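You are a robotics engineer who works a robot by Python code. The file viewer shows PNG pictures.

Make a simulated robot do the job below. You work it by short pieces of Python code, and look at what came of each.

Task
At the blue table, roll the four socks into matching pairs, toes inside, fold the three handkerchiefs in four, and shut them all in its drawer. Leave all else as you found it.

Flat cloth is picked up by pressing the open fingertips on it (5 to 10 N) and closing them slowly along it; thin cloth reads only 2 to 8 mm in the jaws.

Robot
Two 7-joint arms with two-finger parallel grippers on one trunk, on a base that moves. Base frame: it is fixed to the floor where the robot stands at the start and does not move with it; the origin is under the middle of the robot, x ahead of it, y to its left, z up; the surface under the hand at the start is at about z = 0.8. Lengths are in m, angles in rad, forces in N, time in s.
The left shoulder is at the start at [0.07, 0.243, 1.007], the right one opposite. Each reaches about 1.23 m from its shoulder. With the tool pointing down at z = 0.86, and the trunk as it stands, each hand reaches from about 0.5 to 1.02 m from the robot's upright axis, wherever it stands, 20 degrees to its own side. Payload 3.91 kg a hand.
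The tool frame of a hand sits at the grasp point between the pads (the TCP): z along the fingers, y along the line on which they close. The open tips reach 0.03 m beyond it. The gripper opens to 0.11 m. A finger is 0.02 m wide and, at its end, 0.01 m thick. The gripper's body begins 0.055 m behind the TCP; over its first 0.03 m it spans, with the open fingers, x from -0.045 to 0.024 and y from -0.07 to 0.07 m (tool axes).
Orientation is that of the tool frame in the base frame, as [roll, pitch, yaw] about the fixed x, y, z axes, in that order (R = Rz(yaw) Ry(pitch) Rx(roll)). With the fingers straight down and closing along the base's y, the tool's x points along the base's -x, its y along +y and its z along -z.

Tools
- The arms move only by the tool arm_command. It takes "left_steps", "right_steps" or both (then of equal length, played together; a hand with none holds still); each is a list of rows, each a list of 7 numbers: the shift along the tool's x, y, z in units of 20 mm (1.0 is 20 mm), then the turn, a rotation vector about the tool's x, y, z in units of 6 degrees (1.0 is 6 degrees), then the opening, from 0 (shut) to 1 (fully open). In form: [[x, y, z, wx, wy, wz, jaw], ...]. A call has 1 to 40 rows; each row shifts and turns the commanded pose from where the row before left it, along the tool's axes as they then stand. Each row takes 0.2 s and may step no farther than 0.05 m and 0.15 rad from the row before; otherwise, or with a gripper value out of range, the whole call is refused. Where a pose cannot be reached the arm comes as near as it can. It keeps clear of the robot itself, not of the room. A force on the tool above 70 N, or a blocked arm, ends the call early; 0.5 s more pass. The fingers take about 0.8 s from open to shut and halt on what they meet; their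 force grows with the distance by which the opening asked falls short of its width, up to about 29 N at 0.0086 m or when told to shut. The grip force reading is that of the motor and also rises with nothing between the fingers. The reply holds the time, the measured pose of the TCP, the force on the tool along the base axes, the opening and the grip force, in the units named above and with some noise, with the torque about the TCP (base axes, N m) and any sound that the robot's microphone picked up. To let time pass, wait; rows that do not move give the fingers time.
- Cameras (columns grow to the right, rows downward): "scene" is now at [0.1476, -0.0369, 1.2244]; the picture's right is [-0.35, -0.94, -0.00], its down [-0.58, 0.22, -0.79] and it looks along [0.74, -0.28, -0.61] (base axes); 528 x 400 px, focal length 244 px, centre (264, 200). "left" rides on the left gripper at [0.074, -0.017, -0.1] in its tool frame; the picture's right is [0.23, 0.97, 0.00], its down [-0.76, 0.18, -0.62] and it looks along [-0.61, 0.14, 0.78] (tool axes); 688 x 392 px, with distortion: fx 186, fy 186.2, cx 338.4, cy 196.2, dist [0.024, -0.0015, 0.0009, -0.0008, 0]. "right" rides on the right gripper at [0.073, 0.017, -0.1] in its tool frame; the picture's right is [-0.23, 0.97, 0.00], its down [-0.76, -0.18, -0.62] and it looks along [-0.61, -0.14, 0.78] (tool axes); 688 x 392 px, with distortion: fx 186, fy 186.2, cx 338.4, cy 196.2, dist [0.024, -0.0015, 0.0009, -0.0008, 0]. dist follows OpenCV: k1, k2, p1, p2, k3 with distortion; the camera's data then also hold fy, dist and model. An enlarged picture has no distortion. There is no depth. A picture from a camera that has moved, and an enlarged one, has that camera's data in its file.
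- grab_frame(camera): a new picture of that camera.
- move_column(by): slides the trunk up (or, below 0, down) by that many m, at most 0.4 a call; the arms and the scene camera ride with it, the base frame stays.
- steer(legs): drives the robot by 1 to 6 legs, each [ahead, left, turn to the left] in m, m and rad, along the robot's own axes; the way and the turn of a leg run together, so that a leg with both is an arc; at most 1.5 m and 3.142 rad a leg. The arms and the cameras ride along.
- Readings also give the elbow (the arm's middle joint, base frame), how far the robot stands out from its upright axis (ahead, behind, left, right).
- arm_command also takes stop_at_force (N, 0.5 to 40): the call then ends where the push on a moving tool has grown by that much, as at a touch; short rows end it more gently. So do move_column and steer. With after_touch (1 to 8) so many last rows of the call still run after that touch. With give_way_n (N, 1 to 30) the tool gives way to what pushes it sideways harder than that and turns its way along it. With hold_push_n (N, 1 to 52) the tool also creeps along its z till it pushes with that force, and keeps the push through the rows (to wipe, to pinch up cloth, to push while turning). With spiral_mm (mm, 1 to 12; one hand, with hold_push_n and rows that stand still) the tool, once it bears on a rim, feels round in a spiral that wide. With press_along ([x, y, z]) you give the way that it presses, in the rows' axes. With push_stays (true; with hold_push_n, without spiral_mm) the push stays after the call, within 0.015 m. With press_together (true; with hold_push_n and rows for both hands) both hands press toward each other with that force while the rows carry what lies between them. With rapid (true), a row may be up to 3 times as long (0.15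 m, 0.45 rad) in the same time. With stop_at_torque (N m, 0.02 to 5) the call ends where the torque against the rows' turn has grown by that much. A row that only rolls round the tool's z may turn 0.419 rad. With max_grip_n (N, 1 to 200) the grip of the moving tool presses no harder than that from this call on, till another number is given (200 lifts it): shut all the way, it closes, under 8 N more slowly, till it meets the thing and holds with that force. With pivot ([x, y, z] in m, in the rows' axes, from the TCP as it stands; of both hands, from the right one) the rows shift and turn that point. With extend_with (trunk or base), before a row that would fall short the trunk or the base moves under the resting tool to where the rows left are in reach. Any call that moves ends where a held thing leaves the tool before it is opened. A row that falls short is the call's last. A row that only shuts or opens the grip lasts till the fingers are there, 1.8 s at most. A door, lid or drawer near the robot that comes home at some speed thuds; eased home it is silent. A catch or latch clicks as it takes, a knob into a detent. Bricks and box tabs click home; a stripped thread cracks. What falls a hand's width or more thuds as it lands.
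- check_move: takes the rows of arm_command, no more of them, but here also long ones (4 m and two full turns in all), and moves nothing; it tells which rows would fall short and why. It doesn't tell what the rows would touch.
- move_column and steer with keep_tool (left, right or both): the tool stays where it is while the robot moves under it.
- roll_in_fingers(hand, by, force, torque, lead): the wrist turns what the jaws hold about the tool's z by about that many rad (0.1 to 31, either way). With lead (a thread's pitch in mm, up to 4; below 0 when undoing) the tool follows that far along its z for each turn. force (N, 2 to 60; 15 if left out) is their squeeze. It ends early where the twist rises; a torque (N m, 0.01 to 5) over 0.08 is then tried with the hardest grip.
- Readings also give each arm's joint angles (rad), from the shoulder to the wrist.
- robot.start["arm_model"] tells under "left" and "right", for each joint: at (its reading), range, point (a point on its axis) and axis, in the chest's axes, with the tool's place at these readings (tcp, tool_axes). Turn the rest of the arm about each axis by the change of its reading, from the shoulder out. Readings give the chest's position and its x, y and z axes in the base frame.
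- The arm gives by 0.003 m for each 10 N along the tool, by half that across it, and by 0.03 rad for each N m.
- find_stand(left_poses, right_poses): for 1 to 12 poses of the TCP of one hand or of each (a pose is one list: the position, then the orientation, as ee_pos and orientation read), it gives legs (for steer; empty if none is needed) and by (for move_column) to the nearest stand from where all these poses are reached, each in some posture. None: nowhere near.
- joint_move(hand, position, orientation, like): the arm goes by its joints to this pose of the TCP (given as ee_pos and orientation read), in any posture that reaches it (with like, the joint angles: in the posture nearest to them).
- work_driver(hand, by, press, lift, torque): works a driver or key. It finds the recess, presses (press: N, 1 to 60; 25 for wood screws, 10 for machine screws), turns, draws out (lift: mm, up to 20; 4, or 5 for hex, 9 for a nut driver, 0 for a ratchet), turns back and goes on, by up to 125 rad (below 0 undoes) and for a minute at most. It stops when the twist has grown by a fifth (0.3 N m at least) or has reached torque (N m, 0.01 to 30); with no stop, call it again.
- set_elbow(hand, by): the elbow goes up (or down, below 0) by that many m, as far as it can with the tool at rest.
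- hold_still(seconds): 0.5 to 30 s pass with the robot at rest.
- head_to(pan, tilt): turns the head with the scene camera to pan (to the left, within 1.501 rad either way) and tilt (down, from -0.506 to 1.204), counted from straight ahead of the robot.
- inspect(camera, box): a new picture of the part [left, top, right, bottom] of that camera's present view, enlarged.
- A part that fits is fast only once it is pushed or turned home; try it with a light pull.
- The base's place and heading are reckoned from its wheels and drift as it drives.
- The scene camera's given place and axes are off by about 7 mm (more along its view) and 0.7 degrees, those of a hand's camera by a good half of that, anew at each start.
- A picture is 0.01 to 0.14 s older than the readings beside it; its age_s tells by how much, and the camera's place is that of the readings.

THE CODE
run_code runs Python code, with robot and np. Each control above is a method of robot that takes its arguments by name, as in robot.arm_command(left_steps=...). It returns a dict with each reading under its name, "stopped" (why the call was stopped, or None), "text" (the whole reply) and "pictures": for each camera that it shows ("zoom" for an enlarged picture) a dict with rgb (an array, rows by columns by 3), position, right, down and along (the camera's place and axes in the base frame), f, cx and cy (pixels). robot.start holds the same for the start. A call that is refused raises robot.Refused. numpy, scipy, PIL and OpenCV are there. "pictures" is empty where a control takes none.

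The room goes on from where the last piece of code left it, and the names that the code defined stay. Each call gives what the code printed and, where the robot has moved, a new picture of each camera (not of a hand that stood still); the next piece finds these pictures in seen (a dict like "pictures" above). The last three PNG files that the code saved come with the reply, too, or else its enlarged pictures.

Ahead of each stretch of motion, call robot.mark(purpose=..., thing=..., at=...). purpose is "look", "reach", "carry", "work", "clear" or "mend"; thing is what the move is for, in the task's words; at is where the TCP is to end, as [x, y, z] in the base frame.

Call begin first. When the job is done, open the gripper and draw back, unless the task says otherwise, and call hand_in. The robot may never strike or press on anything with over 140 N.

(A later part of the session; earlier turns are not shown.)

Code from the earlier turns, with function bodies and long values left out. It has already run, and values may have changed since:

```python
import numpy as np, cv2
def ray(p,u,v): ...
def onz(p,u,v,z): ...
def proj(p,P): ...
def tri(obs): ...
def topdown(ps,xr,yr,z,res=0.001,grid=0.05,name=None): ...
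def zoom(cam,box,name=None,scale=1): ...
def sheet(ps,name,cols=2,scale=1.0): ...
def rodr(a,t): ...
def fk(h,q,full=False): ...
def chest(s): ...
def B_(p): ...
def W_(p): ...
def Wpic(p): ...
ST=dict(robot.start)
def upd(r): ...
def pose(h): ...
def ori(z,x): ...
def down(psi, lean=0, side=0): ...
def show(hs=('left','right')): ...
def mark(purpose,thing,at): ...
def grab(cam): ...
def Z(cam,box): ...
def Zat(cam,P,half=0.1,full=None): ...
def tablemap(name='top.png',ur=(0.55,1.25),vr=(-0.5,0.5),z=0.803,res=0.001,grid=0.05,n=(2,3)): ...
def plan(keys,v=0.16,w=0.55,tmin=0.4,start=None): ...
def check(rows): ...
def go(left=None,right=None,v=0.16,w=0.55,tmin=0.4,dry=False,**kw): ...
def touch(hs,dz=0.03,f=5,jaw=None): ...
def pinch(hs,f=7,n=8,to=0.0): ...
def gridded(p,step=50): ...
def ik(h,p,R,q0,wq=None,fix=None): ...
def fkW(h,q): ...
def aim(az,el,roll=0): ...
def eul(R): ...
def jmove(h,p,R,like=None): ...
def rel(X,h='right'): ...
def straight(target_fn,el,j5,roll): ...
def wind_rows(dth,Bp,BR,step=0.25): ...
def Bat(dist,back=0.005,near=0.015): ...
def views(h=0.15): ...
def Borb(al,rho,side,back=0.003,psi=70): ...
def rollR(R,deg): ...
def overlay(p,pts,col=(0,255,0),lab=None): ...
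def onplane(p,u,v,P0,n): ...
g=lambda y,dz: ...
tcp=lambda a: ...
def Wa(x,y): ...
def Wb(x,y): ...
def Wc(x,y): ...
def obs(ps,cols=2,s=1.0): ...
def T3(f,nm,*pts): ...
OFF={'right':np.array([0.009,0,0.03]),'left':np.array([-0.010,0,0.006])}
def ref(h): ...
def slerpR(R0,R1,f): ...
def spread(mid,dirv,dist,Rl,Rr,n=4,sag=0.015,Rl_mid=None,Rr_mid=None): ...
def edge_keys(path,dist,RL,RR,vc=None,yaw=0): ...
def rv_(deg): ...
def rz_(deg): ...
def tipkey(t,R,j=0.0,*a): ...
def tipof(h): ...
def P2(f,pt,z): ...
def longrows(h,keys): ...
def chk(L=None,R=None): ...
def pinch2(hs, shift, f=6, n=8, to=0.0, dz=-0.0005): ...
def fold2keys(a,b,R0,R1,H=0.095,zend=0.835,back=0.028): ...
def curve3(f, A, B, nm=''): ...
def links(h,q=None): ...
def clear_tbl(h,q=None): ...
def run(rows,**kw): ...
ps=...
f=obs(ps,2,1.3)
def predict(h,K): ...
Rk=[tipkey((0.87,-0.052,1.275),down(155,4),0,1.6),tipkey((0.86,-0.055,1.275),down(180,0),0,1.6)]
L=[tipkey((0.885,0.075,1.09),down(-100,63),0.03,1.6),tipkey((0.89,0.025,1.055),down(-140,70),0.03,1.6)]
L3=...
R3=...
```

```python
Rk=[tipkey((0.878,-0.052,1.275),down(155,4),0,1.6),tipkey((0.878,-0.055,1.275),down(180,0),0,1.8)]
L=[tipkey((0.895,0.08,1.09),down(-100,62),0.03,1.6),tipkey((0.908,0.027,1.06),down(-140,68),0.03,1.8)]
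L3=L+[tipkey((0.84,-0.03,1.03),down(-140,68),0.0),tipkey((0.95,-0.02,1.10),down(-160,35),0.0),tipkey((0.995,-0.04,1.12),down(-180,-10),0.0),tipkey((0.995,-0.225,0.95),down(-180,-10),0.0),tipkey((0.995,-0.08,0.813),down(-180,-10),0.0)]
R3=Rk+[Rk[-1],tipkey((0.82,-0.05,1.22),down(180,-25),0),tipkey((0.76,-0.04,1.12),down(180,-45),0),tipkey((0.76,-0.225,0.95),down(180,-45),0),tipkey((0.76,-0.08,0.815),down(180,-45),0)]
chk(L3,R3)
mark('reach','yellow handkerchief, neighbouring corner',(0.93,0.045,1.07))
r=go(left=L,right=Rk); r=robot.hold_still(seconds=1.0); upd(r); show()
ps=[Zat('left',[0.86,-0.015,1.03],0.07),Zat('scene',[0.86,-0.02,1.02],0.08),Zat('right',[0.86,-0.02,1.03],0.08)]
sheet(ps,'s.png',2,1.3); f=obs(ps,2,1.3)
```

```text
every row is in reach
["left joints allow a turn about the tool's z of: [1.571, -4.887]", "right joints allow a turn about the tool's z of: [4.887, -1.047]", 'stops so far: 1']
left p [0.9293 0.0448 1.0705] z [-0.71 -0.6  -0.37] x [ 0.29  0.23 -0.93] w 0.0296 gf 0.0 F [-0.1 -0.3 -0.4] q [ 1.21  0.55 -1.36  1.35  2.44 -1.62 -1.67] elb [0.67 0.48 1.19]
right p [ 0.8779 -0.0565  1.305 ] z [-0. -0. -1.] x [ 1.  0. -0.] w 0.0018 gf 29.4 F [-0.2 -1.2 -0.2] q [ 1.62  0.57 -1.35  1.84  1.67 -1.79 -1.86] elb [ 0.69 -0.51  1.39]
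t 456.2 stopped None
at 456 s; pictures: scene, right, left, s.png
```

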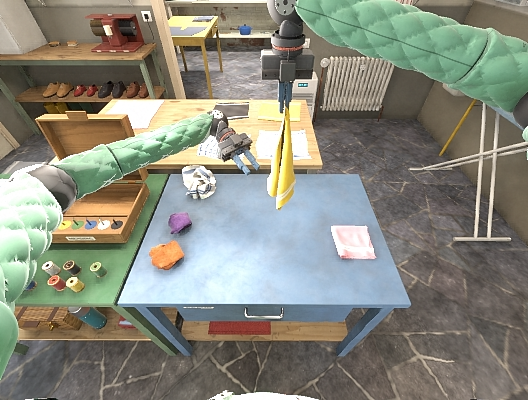

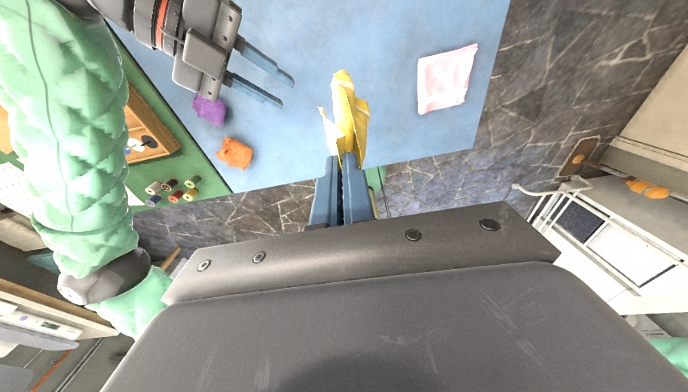

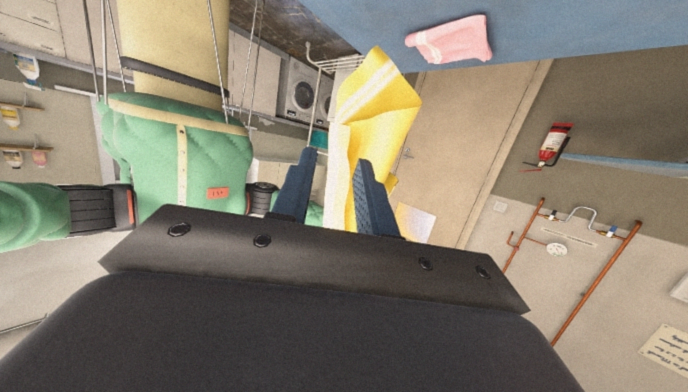

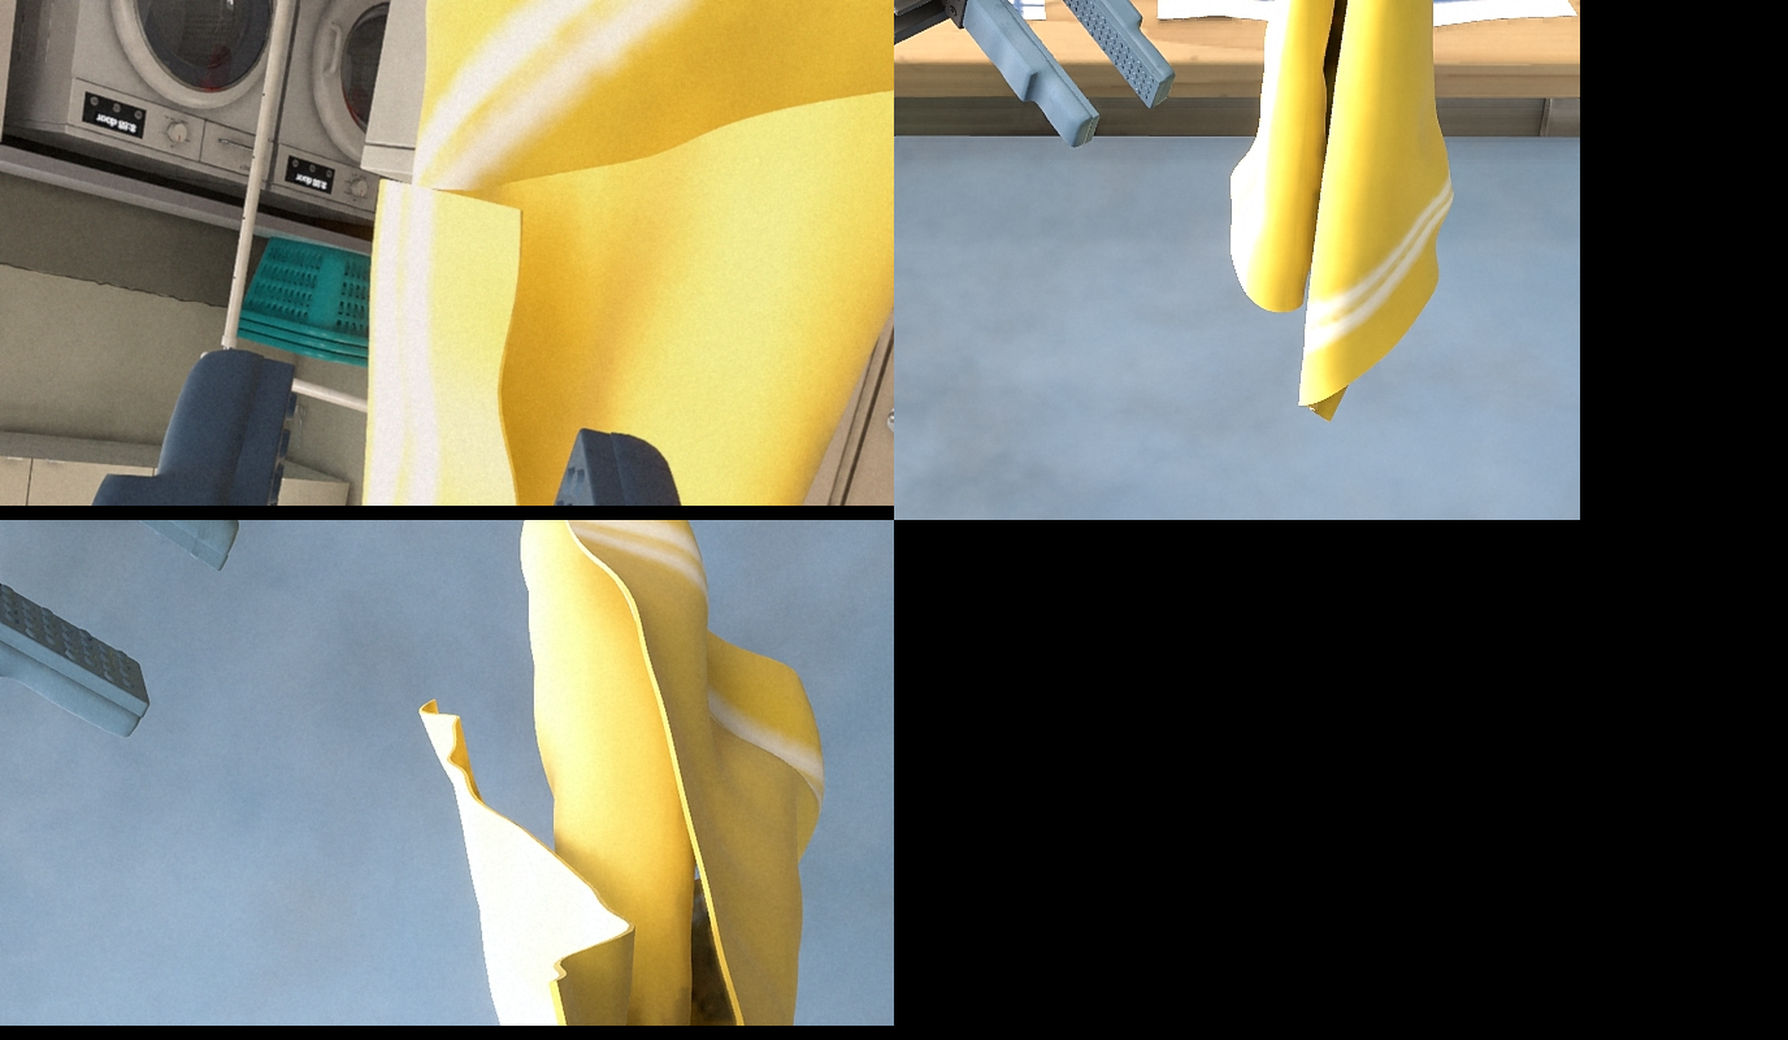

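```python
T3(f,'D?',(521,210),(435,701)); T3(f,'D?',(521,210),(458,717)); T3(f,'D?',(521,210),(420,711))
H=curve3(f,[(521,210),(460,195),(430,188),(382,181)],[(1255,150),(1232,175),(1230,230),(1238,275),(1260,305),(1300,310)],'hem-scene')
H=curve3(f,[(521,210),(519,270),(500,380),(518,500)],[(435,701),(420,711),(458,717),(455,750),(450,762),(470,780),(478,800),(530,835),(590,885),(632,928)],'edge')
ps=[Zat('left',[0.86,-0.015,1.03],0.07),Zat('scene',[0.86,-0.02,1.02],0.08),Zat('right',[0.86,-0.02,1.03],0.08)]
sheet(ps,'s.png',2,1.3); f=obs(ps,2,1.3)
```

```text
D? [ 0.8723 -0.0187  1.0218] [2. 2.]
D? [ 0.8677 -0.0233  1.0214] [1.7 1.7]
D? [ 0.8725 -0.0158  1.0225] [0.1 0.1]
hem-scene (521, 210) [ 0.8712 -0.0171  1.0223] 0.0001 [1231.  238.]
hem-scene (460, 195) [ 0.8335 -0.0413  1.0185] 0.0001 [1293.  309.]
hem-scene (430, 188) [ 0.8449 -0.0227  1.0202] 0.0 [1246.  286.]
hem-scene (382, 181) [ 0.8313 -0.0265  1.0209] 0.0042 [1260.  305.]
edge (521, 210) [ 0.8657 -0.0231  1.0217] 0.0001 [457. 732.]
edge (519, 270) [ 0.8671 -0.024   1.0304] 0.0001 [456. 735.]
edge (500, 380) [ 0.8675 -0.0247  1.0476] 0.0001 [454. 752.]
edge (518, 500) [ 0.874  -0.0281  1.0656] 0.0001 [456. 740.]
at 456 s; pictures: s.png
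```

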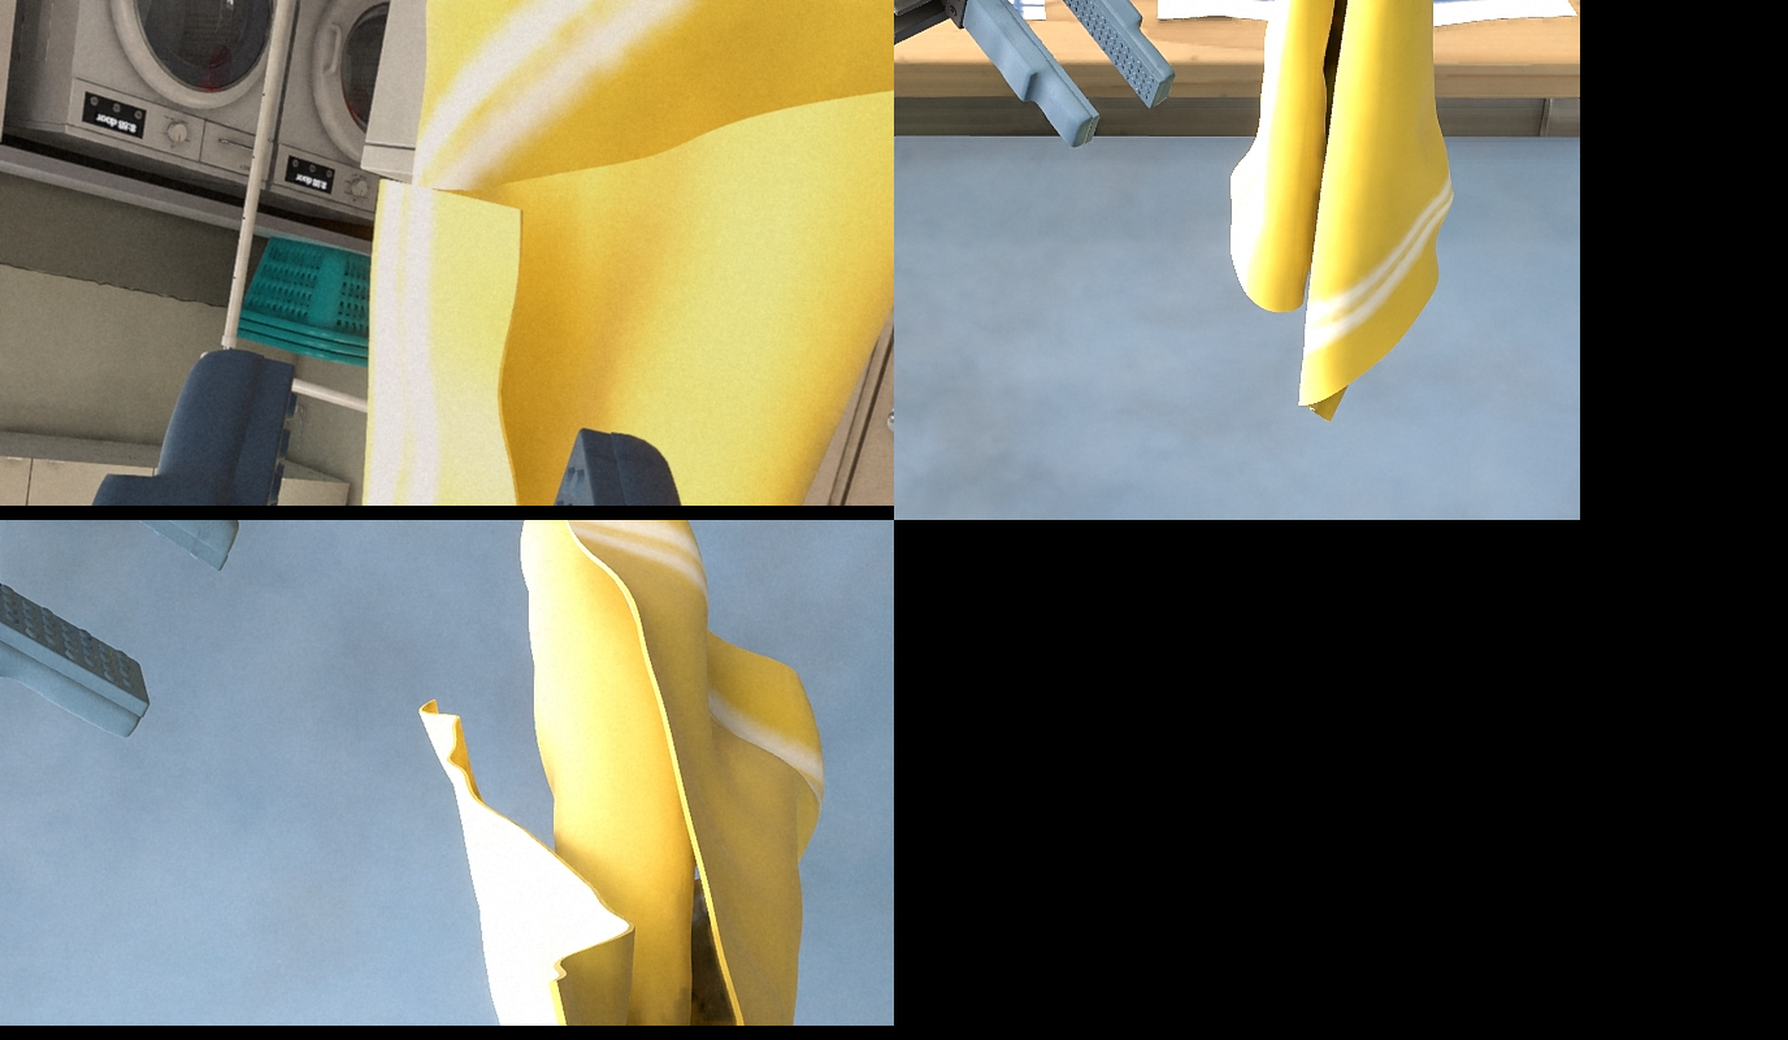

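```python
Rg=down(-159,68)
L=[tipkey((0.895,-0.004,1.05),down(-156,68),0.027,1.1),tipkey((0.850,-0.0215,1.032),Rg,0.027,0.9)]
predict('left',L); go(left=L,dry=True)
mark('reach','yellow handkerchief, neighbouring corner',(0.876,-0.012,1.043))
r=go(left=L); show()
ps=[Zat('left',tipof('left'),0.05),Zat('right',tipof('left'),0.06),Zat('scene',tipof('left'),0.06)]
sheet(ps,'s.png',2,1.3); f=obs(ps,2,1.3)
```

```text
left [ 1.24  0.41 -1.41  1.24  2.41 -1.84 -1.78] [0.71 0.42 1.19] (0.341, 0.341)
left [ 1.21  0.42 -1.43  1.34  2.39 -1.8  -1.77] [0.7  0.43 1.18] (0.322, 0.322)
10 rows; every row is in reach
["left joints allow a turn about the tool's z of: [1.396, -5.061]", 'stops so far: 1']
left p [ 0.8763 -0.012   1.0434] z [-0.87 -0.33 -0.37] x [ 0.35  0.14 -0.93] w 0.0266 gf 0.2 F [ 0.1 -1.  -0.1] q [ 1.21  0.42 -1.43  1.34  2.39 -1.8  -1.76] elb [0.7  0.42 1.18]
right p [ 0.8779 -0.0574  1.305 ] z [-0. -0. -1.] x [ 1.  0. -0.] w 0.0018 gf 29.1 F [-0.2 -1.1 -0.5] q [ 1.62  0.57 -1.35  1.84  1.67 -1.79 -1.86] elb [ 0.69 -0.51  1.39]
t 458.6 stopped None
at 459 s; pictures: scene, left, s.png
```

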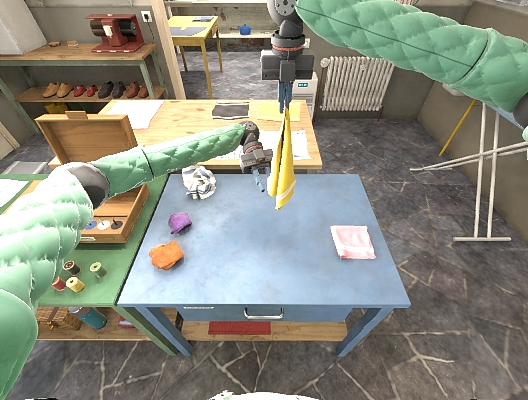

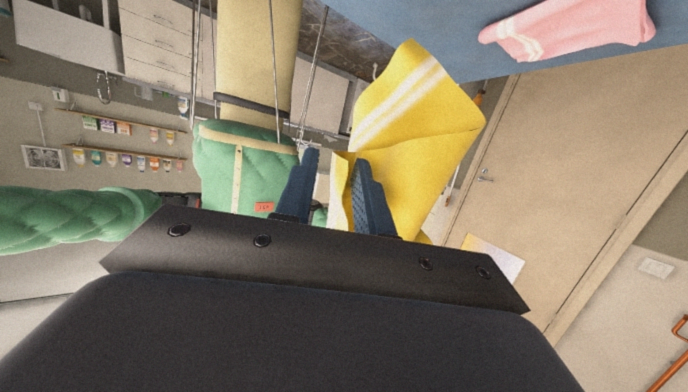

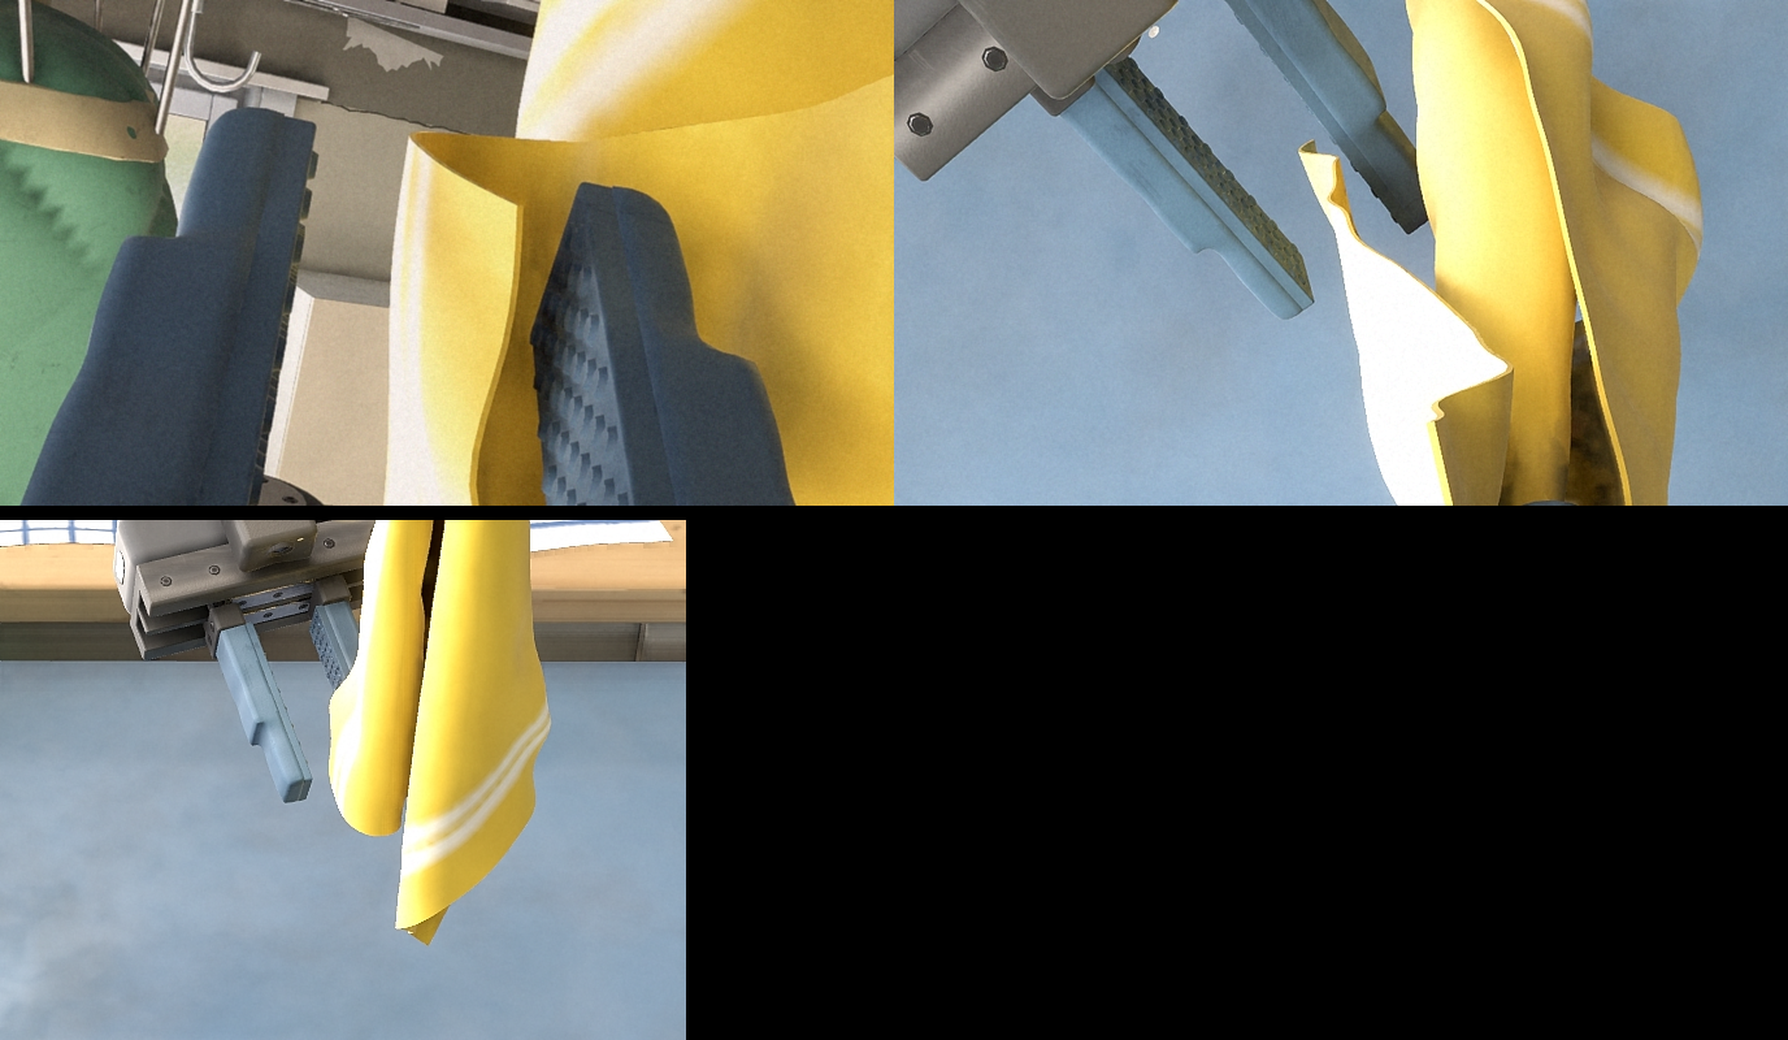

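```python
r=go(left=[(None,None,0.0,0.9)]); r=go(left=[(None,None,0.0,0.3)]); show()
print(np.round(ref('left'),4),np.round(ref('right'),4),np.linalg.norm(ref('left')-ref('right')))
RL=down(-180,-18); RR=down(180,-55)
S=spread(np.array([0.878,-0.04,1.14]),np.array([1.0,0,0]),0.224,RL,RR)
print(type(S),len(S))
L,Rk=S if isinstance(S,tuple) else (S['left'],S['right'])
for a,b in zip(L,Rk):
    x=a[0]+a[1]@OFF['left']; y=b[0]+b[1]@OFF['right']; print(np.round(x,3),np.round(y,3),round(np.linalg.norm(x-y),4),a[2:],b[2:])
go(left=L,right=Rk,dry=True); predict('left',L); predict('right',Rk)
ps=[Zat('left',tipof('left'),0.05),Zat('right',tipof('left'),0.06)]
sheet(ps,'s.png',2,1.0)
```

```text
["left joints allow a turn about the tool's z of: [1.396, -5.061]", 'stops so far: 1']
["left joints allow a turn about the tool's z of: [1.396, -5.061]", 'stops so far: 1']
left p [ 0.8755 -0.0112  1.0432] z [-0.87 -0.33 -0.38] x [ 0.35  0.14 -0.93] w 0.0018 gf 28.9 F [-0.1 -1.  -0.3] q [ 1.21  0.42 -1.43  1.34  2.39 -1.8  -1.76] elb [0.7  0.42 1.18]
right p [ 0.878  -0.0574  1.3049] z [-0. -0. -1.] x [ 1.  0. -0.] w 0.0018 gf 28.8 F [-0.3 -1.  -0.5] q [ 1.62  0.57 -1.35  1.84  1.67 -1.79 -1.86] elb [ 0.69 -0.51  1.39]
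t 461.4 stopped None
[ 0.8668 -0.0146  1.0502] [ 0.8869 -0.0574  1.2749] 0.22960464267810318
<class 'tuple'> 2
[ 0.912 -0.018  1.056] [ 0.842 -0.056  1.258] 0.2176 (0.0,) (0.0,)
[ 0.949 -0.023  1.075] [ 0.806 -0.053  1.228] 0.2118 (0.0,) (0.0,)
[ 0.976 -0.031  1.103] [ 0.779 -0.047  1.188] 0.2148 (0.0,) (0.0,)
[ 0.99 -0.04  1.14] [ 0.766 -0.04   1.14 ] 0.224 (0.0,) (0.0,)
14 rows; every row is in reach
left [ 1.32  0.4  -1.48  1.34  2.11 -1.75 -1.89] [0.72 0.41 1.23] (0.391, 0.391)
left [ 1.42  0.4  -1.52  1.41  1.85 -1.63 -1.95] [0.73 0.41 1.28] (0.455, 0.455)
left [ 1.5   0.4  -1.57  1.52  1.57 -1.52 -1.94] [0.74 0.42 1.32] (0.505, 0.505)
left [ 1.58  0.42 -1.62  1.66  1.26 -1.43 -1.87] [0.74 0.42 1.36] (0.536, 0.536)
right [ 1.61  0.63 -1.37  2.08  1.46 -1.71 -1.73] [ 0.68 -0.54  1.38] (0.588, 0.583)
right [ 1.58  0.65 -1.43  2.27  1.18 -1.69 -1.58] [ 0.67 -0.55  1.37] (0.571, 0.567)
right [ 1.53  0.64 -1.54  2.41  0.83 -1.72 -1.45] [ 0.68 -0.54  1.34] (0.538, 0.539)
right [ 1.46  0.6  -1.72  2.47  0.41 -1.78 -1.35] [ 0.69 -0.52  1.3 ] (0.463, 0.463)
at 461 s; pictures: scene, left, s.png
```

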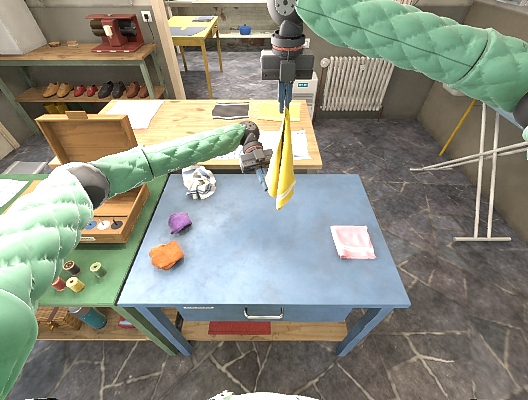

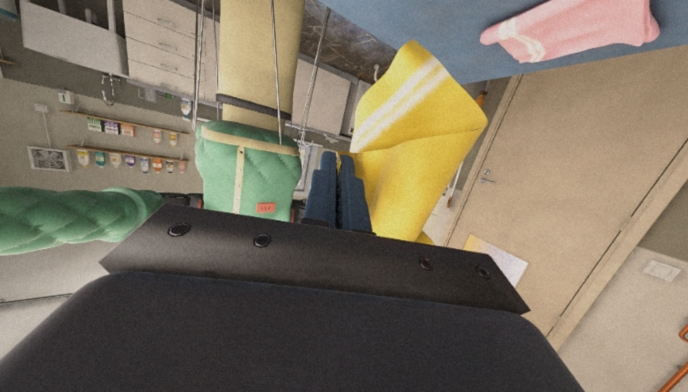

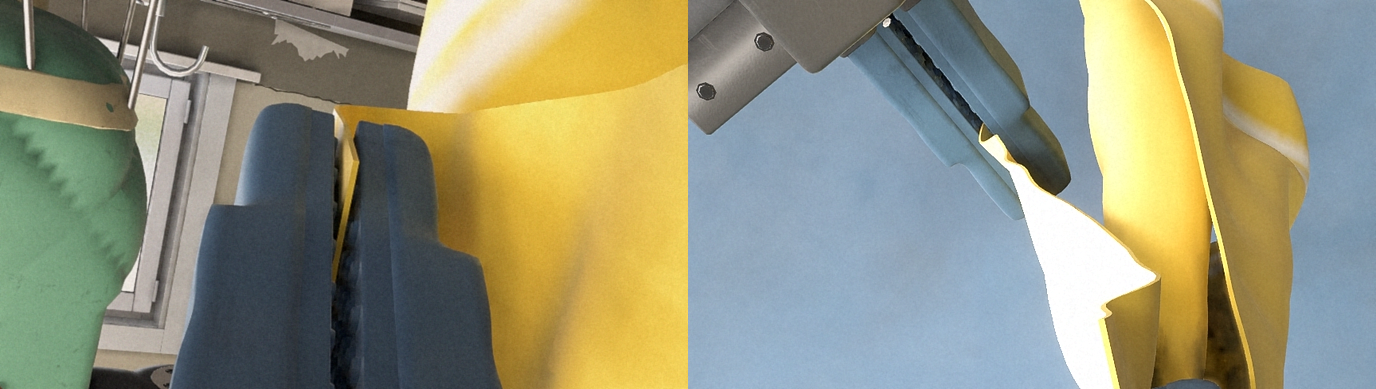

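```python
L,Rk=spread(np.array([0.895,-0.04,1.13]),np.array([1.0,0,0]),0.228,RL,RR)
L=[k+(1.0,) for k in L]; Rk=[k+(1.0,) for k in Rk]
mark('work','yellow handkerchief, spread by two corners',(0.895,-0.04,1.14))
r=go(left=L,right=Rk); r=robot.hold_still(seconds=0.8); upd(r); show()
ps=[Zat('scene',[0.895,-0.04,1.0],0.2),Zat('left',[0.92,-0.04,1.05],0.16),Zat('right',[0.87,-0.04,1.08],0.14)]
sheet(ps,'s.png',2,1.3); f=obs(ps,2,1.3)
```

```text
["left joints allow a turn about the tool's z of: [1.047, -5.411]", "right joints allow a turn about the tool's z of: [4.712, -2.443]", 'stops so far: 1']
left p [ 1.0167 -0.0395  1.1389] z [ 0.3  -0.   -0.95] x [0.95 0.01 0.3 ] w 0.0018 gf 28.3 F [-3.9 -0.1  0. ] q [ 1.58  0.4  -1.64  1.61  1.28 -1.4  -1.9 ] elb [0.73 0.41 1.36]
right p [ 0.7519 -0.0406  1.1398] z [ 0.82  0.   -0.57] x [ 0.57 -0.    0.82] w 0.0018 gf 29.2 F [ 3.3 -1.1  0.2] q [ 1.48  0.61 -1.75  2.43  0.4  -1.73 -1.34] elb [ 0.68 -0.53  1.31]
t 466.8 stopped None
at 467 s; pictures: scene, right, left, s.png
```

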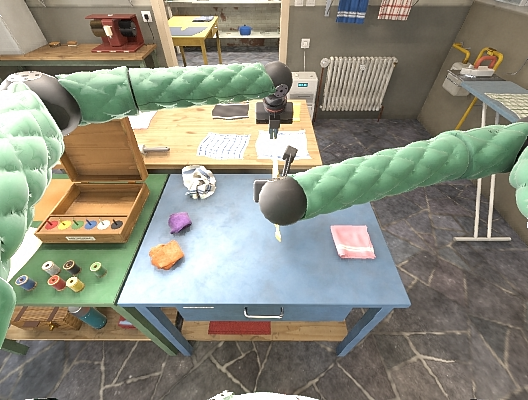

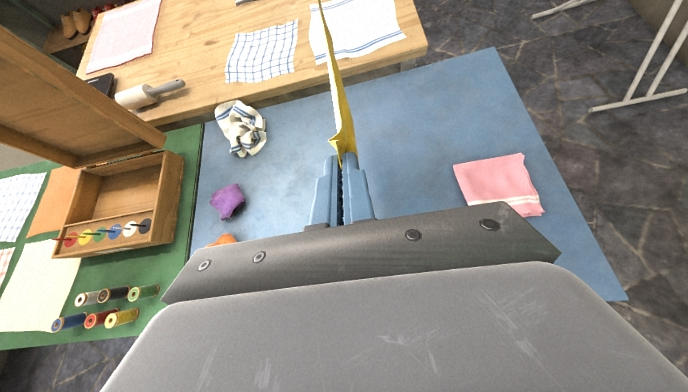

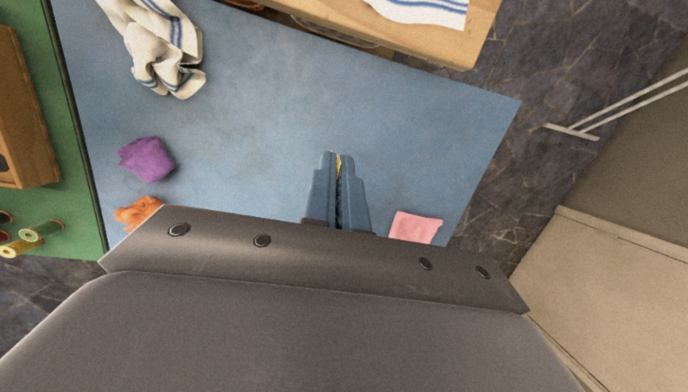

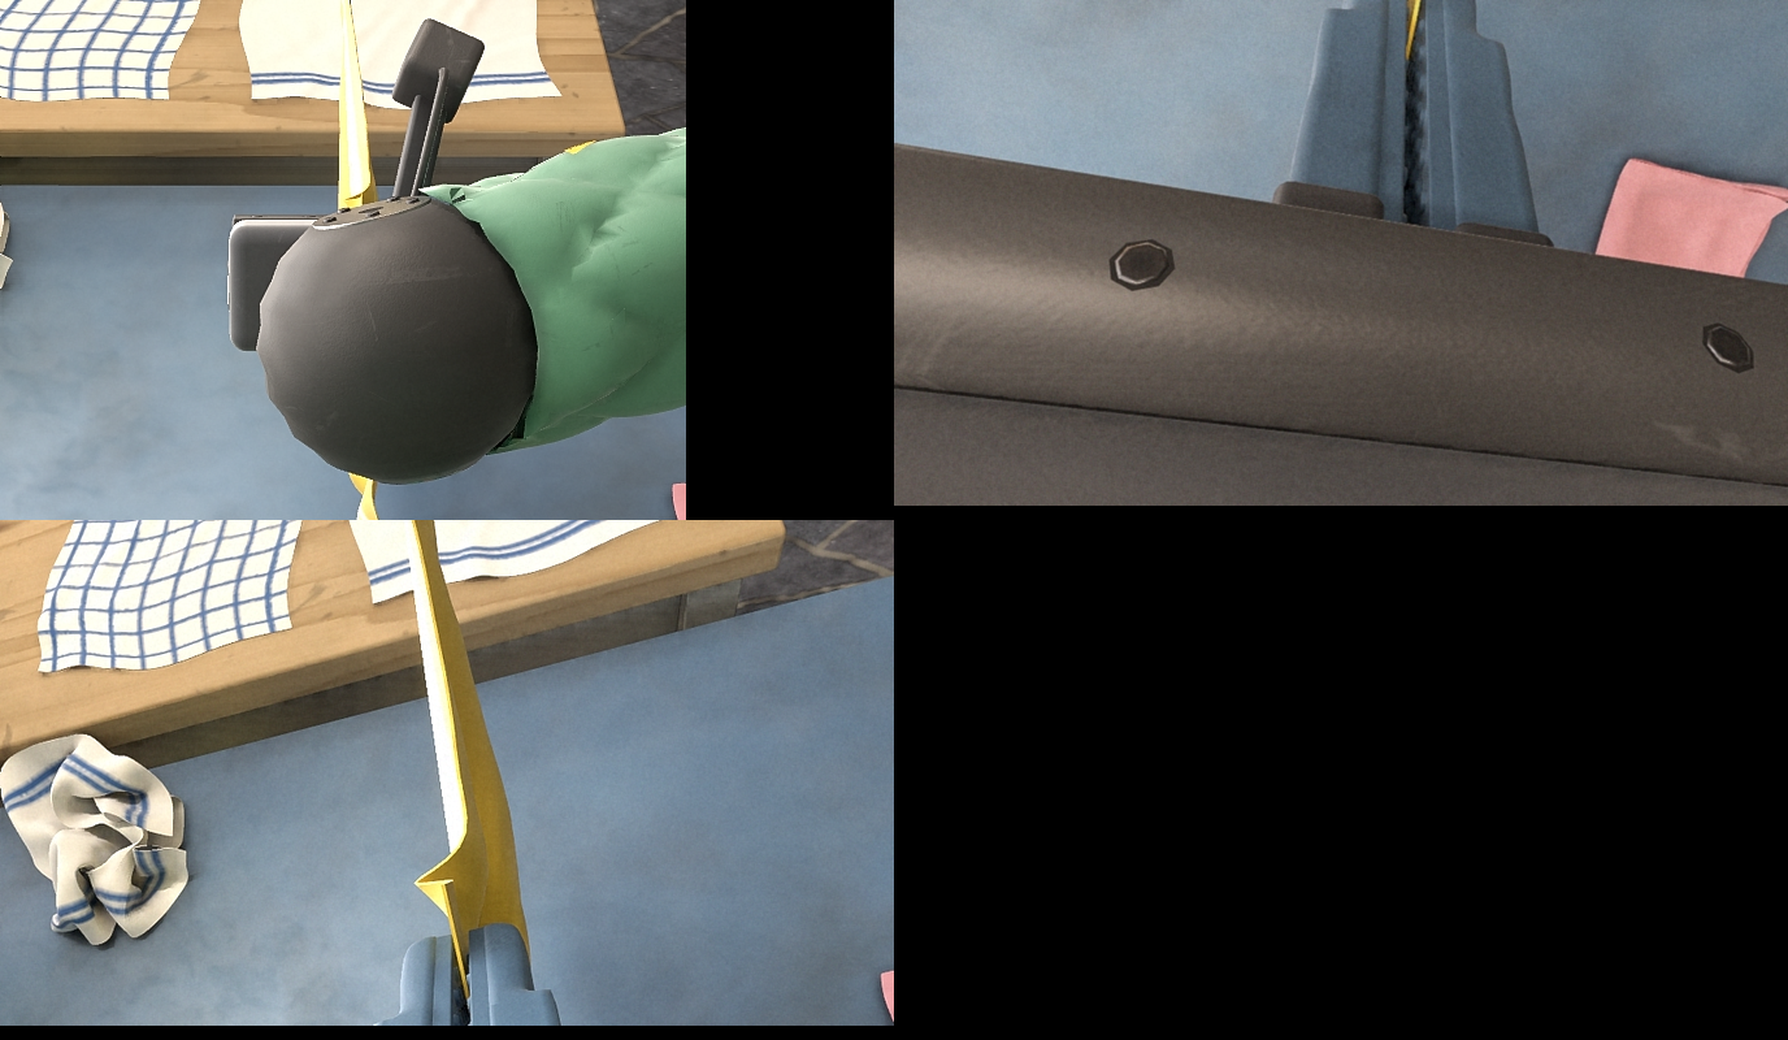

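```python
print(np.round(ref('left'),4),np.round(ref('right'),4),np.linalg.norm(ref('left')-ref('right')))
p=Z('scene',[234,190,322,257]); sheet([p],'s0.png',1,1.2)
def edgeU(path,dist,RLs,RRs,uc):
    L=[];Rk=[]
    for (v,z,t),Rl,Rr in zip(path,RLs,RRs):
        L.append((np.array([uc+dist/2,v,z])-Rl@OFF['left'],Rl,0.0,t)); Rk.append((np.array([uc-dist/2,v,z])-Rr@OFF['right'],Rr,0.0,t))
    return L,Rk
path=[(-0.042,1.095,0.6),(-0.066,1.06,0.6),(-0.15,0.99,1.0),(-0.215,0.948,0.9)]
L,Rk=edgeU(path,0.2215,[RL]*4,[RR]*4,0.895)
go(left=L,right=Rk,dry=True); predict('left',L); predict('right',Rk)
```

```text
[ 1.009  -0.0396  1.1301] [ 0.7817 -0.0405  1.1302] 0.22730183026097361
16 rows; every row is in reach
left [ 1.55  0.4  -1.66  1.61  1.24 -1.37 -1.88] [0.74 0.41 1.34] (0.492, 0.491)
left [ 1.52  0.35 -1.68  1.57  1.2  -1.34 -1.86] [0.75 0.39 1.32] (0.457, 0.456)
left [ 1.44  0.2  -1.71  1.42  1.15 -1.3  -1.82] [0.76 0.31 1.28] (0.387, 0.386)
left [ 1.39  0.07 -1.73  1.28  1.12 -1.27 -1.81] [0.76 0.24 1.25] (0.345, 0.344)
right [ 1.44  0.61 -1.79  2.41  0.34 -1.71 -1.33] [ 0.68 -0.53  1.29] (0.418, 0.418)
right [ 1.4   0.66 -1.85  2.4   0.26 -1.66 -1.32] [ 0.66 -0.55  1.27] (0.383, 0.383)
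right [ 1.35  0.84 -1.96  2.39  0.07 -1.48 -1.32] [ 0.59 -0.63  1.26] (0.313, 0.313)
right [ 1.31  0.97 -2.02  2.36 -0.04 -1.34 -1.31] [ 0.54 -0.67  1.26] (0.271, 0.271)
at 467 s; pictures: scene, s0.png
```

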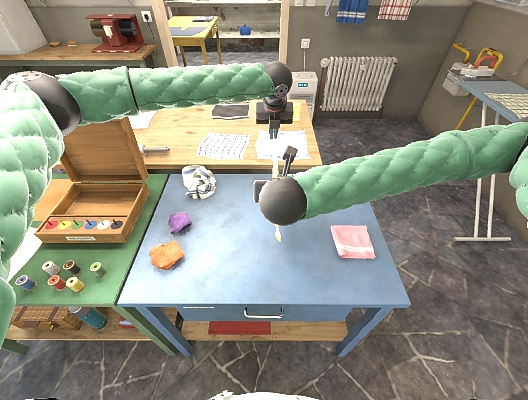

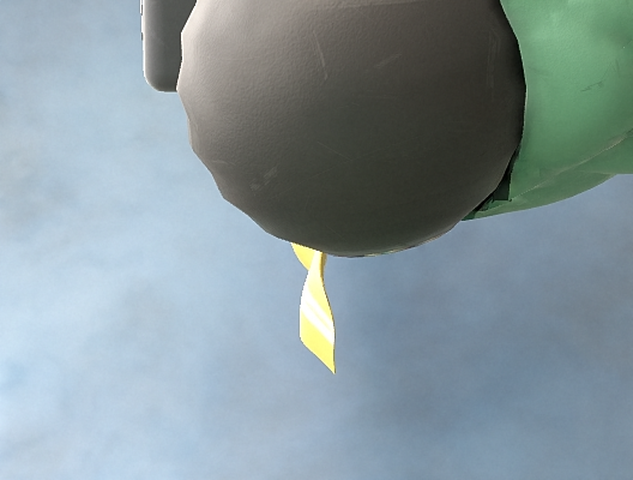

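```python
print(np.round(onplane(p,335/1.2,374/1.2,np.array([0.77,0,0]),np.array([1.0,0,0])),3))
mark('work','yellow handkerchief, lay the lower half',(0.895,-0.215,0.96))
r=go(left=L,right=Rk); show()
ps=[Zat('scene',[0.895,-0.12,0.83],0.17),grab('right'),grab('left')]
sheet(ps,'s.png',2,1.3); f=obs(ps,2,1.3)
```

```text
[ 0.77  -0.064  0.859]
["left joints allow a turn about the tool's z of: [1.222, -5.411]", "right joints allow a turn about the tool's z of: [6.109, -2.094]", 'stops so far: 1']
left p [ 1.0135 -0.2142  0.9561] z [ 0.31  0.   -0.95] x [0.95 0.01 0.31] w 0.0018 gf 29.6 F [-1.5 -0.4  0.4] q [ 1.39  0.08 -1.72  1.29  1.12 -1.27 -1.81] elb [0.75 0.24 1.25]
right p [ 0.7518 -0.216   0.9585] z [ 0.82  0.   -0.58] x [0.58 0.   0.82] w 0.0018 gf 28.4 F [ 1.6 -1.  -0.2] q [ 1.31  0.97 -2.01  2.36 -0.03 -1.35 -1.33] elb [ 0.53 -0.68  1.25]
t 470.6 stopped None
at 471 s; pictures: scene, right, left, s.png
```

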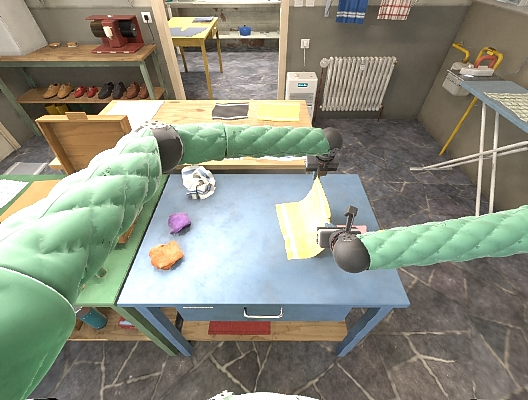

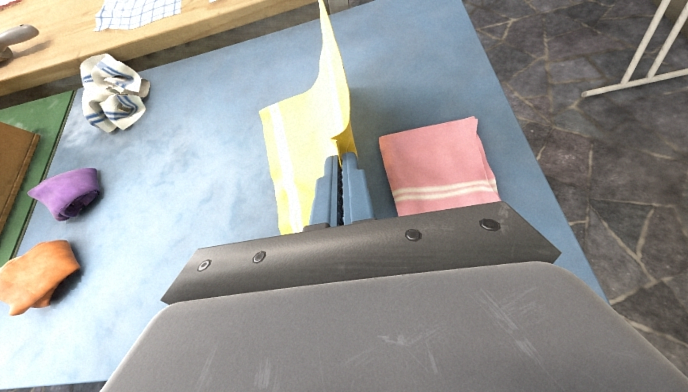

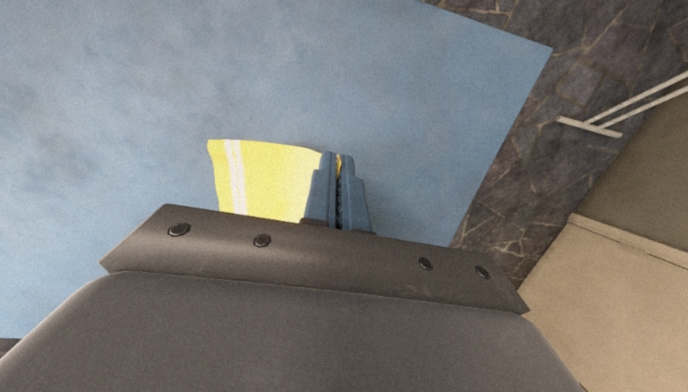

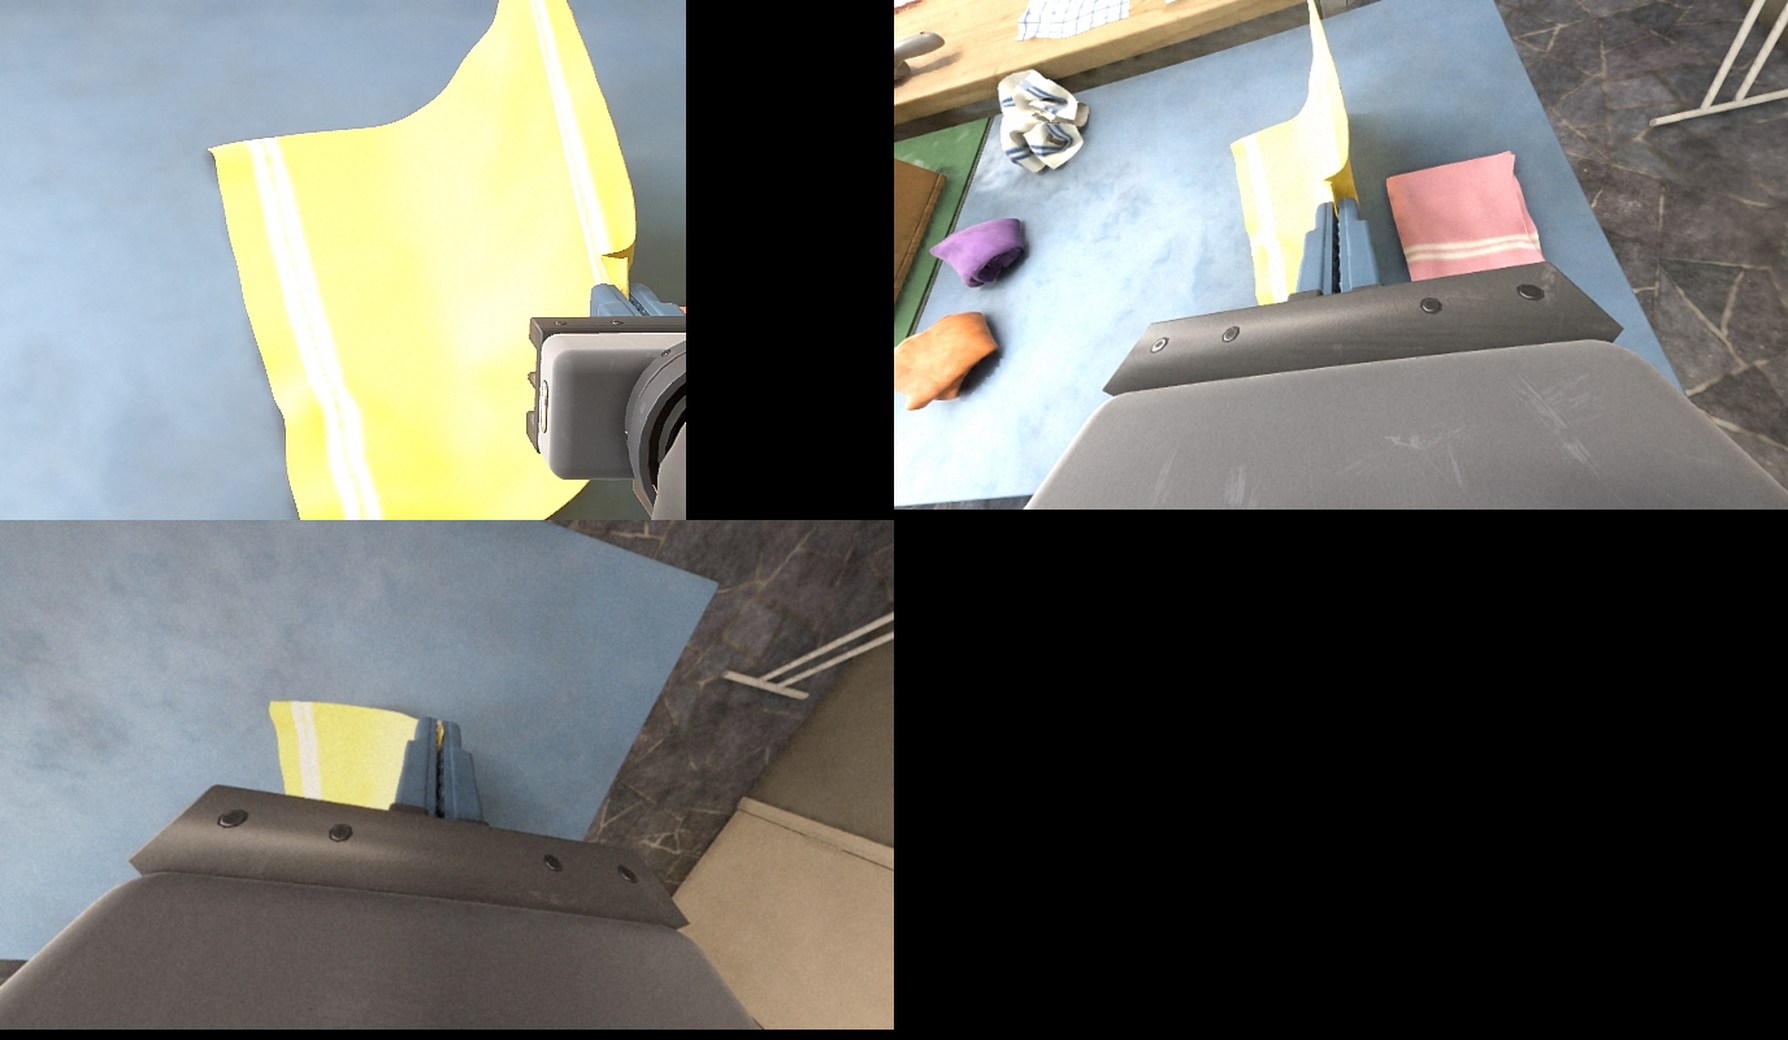

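```python
T3(f,'far',(209,149),(270,702),(1231,145))
for x in f((209,149),(270,702),(1231,145)): print(np.round(onz(x[0],*x[1:],0.803),4))
p=Z('scene',[262,215,350,282]); sheet([p],'s0.png',1,1.5)
print(tipof('left'),tipof('right'))
```

```text
far [ 0.9988 -0.0548  0.7993] [3.1 4.9 1.9]
[ 0.9932 -0.0572  0.803 ]
[ 1.0004 -0.0514  0.803 ]
[ 0.9938 -0.0594  0.803 ]
[ 1.02281294 -0.21410969  0.92756683] [ 0.7763832  -0.21603037  0.94124547]
at 471 s; pictures: s0.png
```

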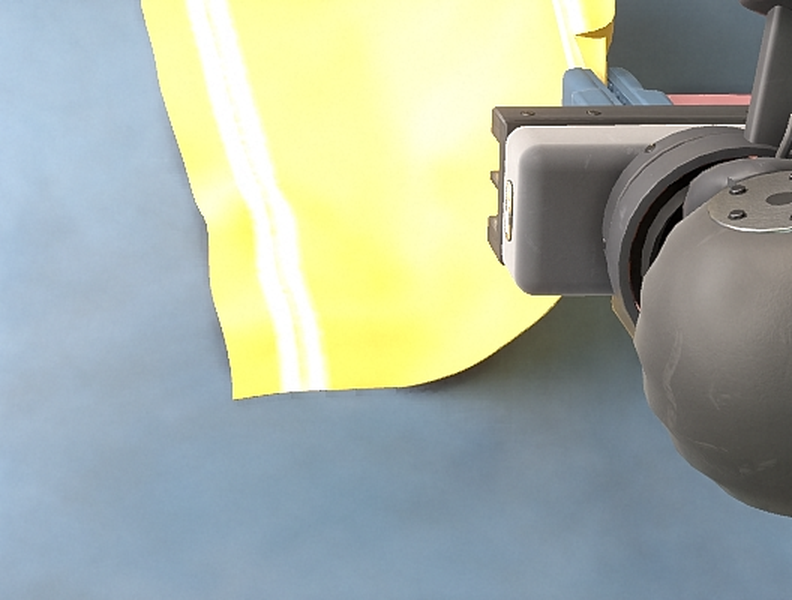

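```python
print(np.round(onz(p,233/1.5,399/1.5,0.803),4), np.round(onz(p,207/1.5,225/1.5,0.805),4), np.round(onz(p,410/1.5,386/1.5,0.804),4))
```

```text
[ 0.736  -0.0921  0.803 ] [ 0.8154 -0.087   0.805 ] [ 0.7406 -0.1614  0.804 ]
at 471 s; pictures: none, as the robot has not moved
```

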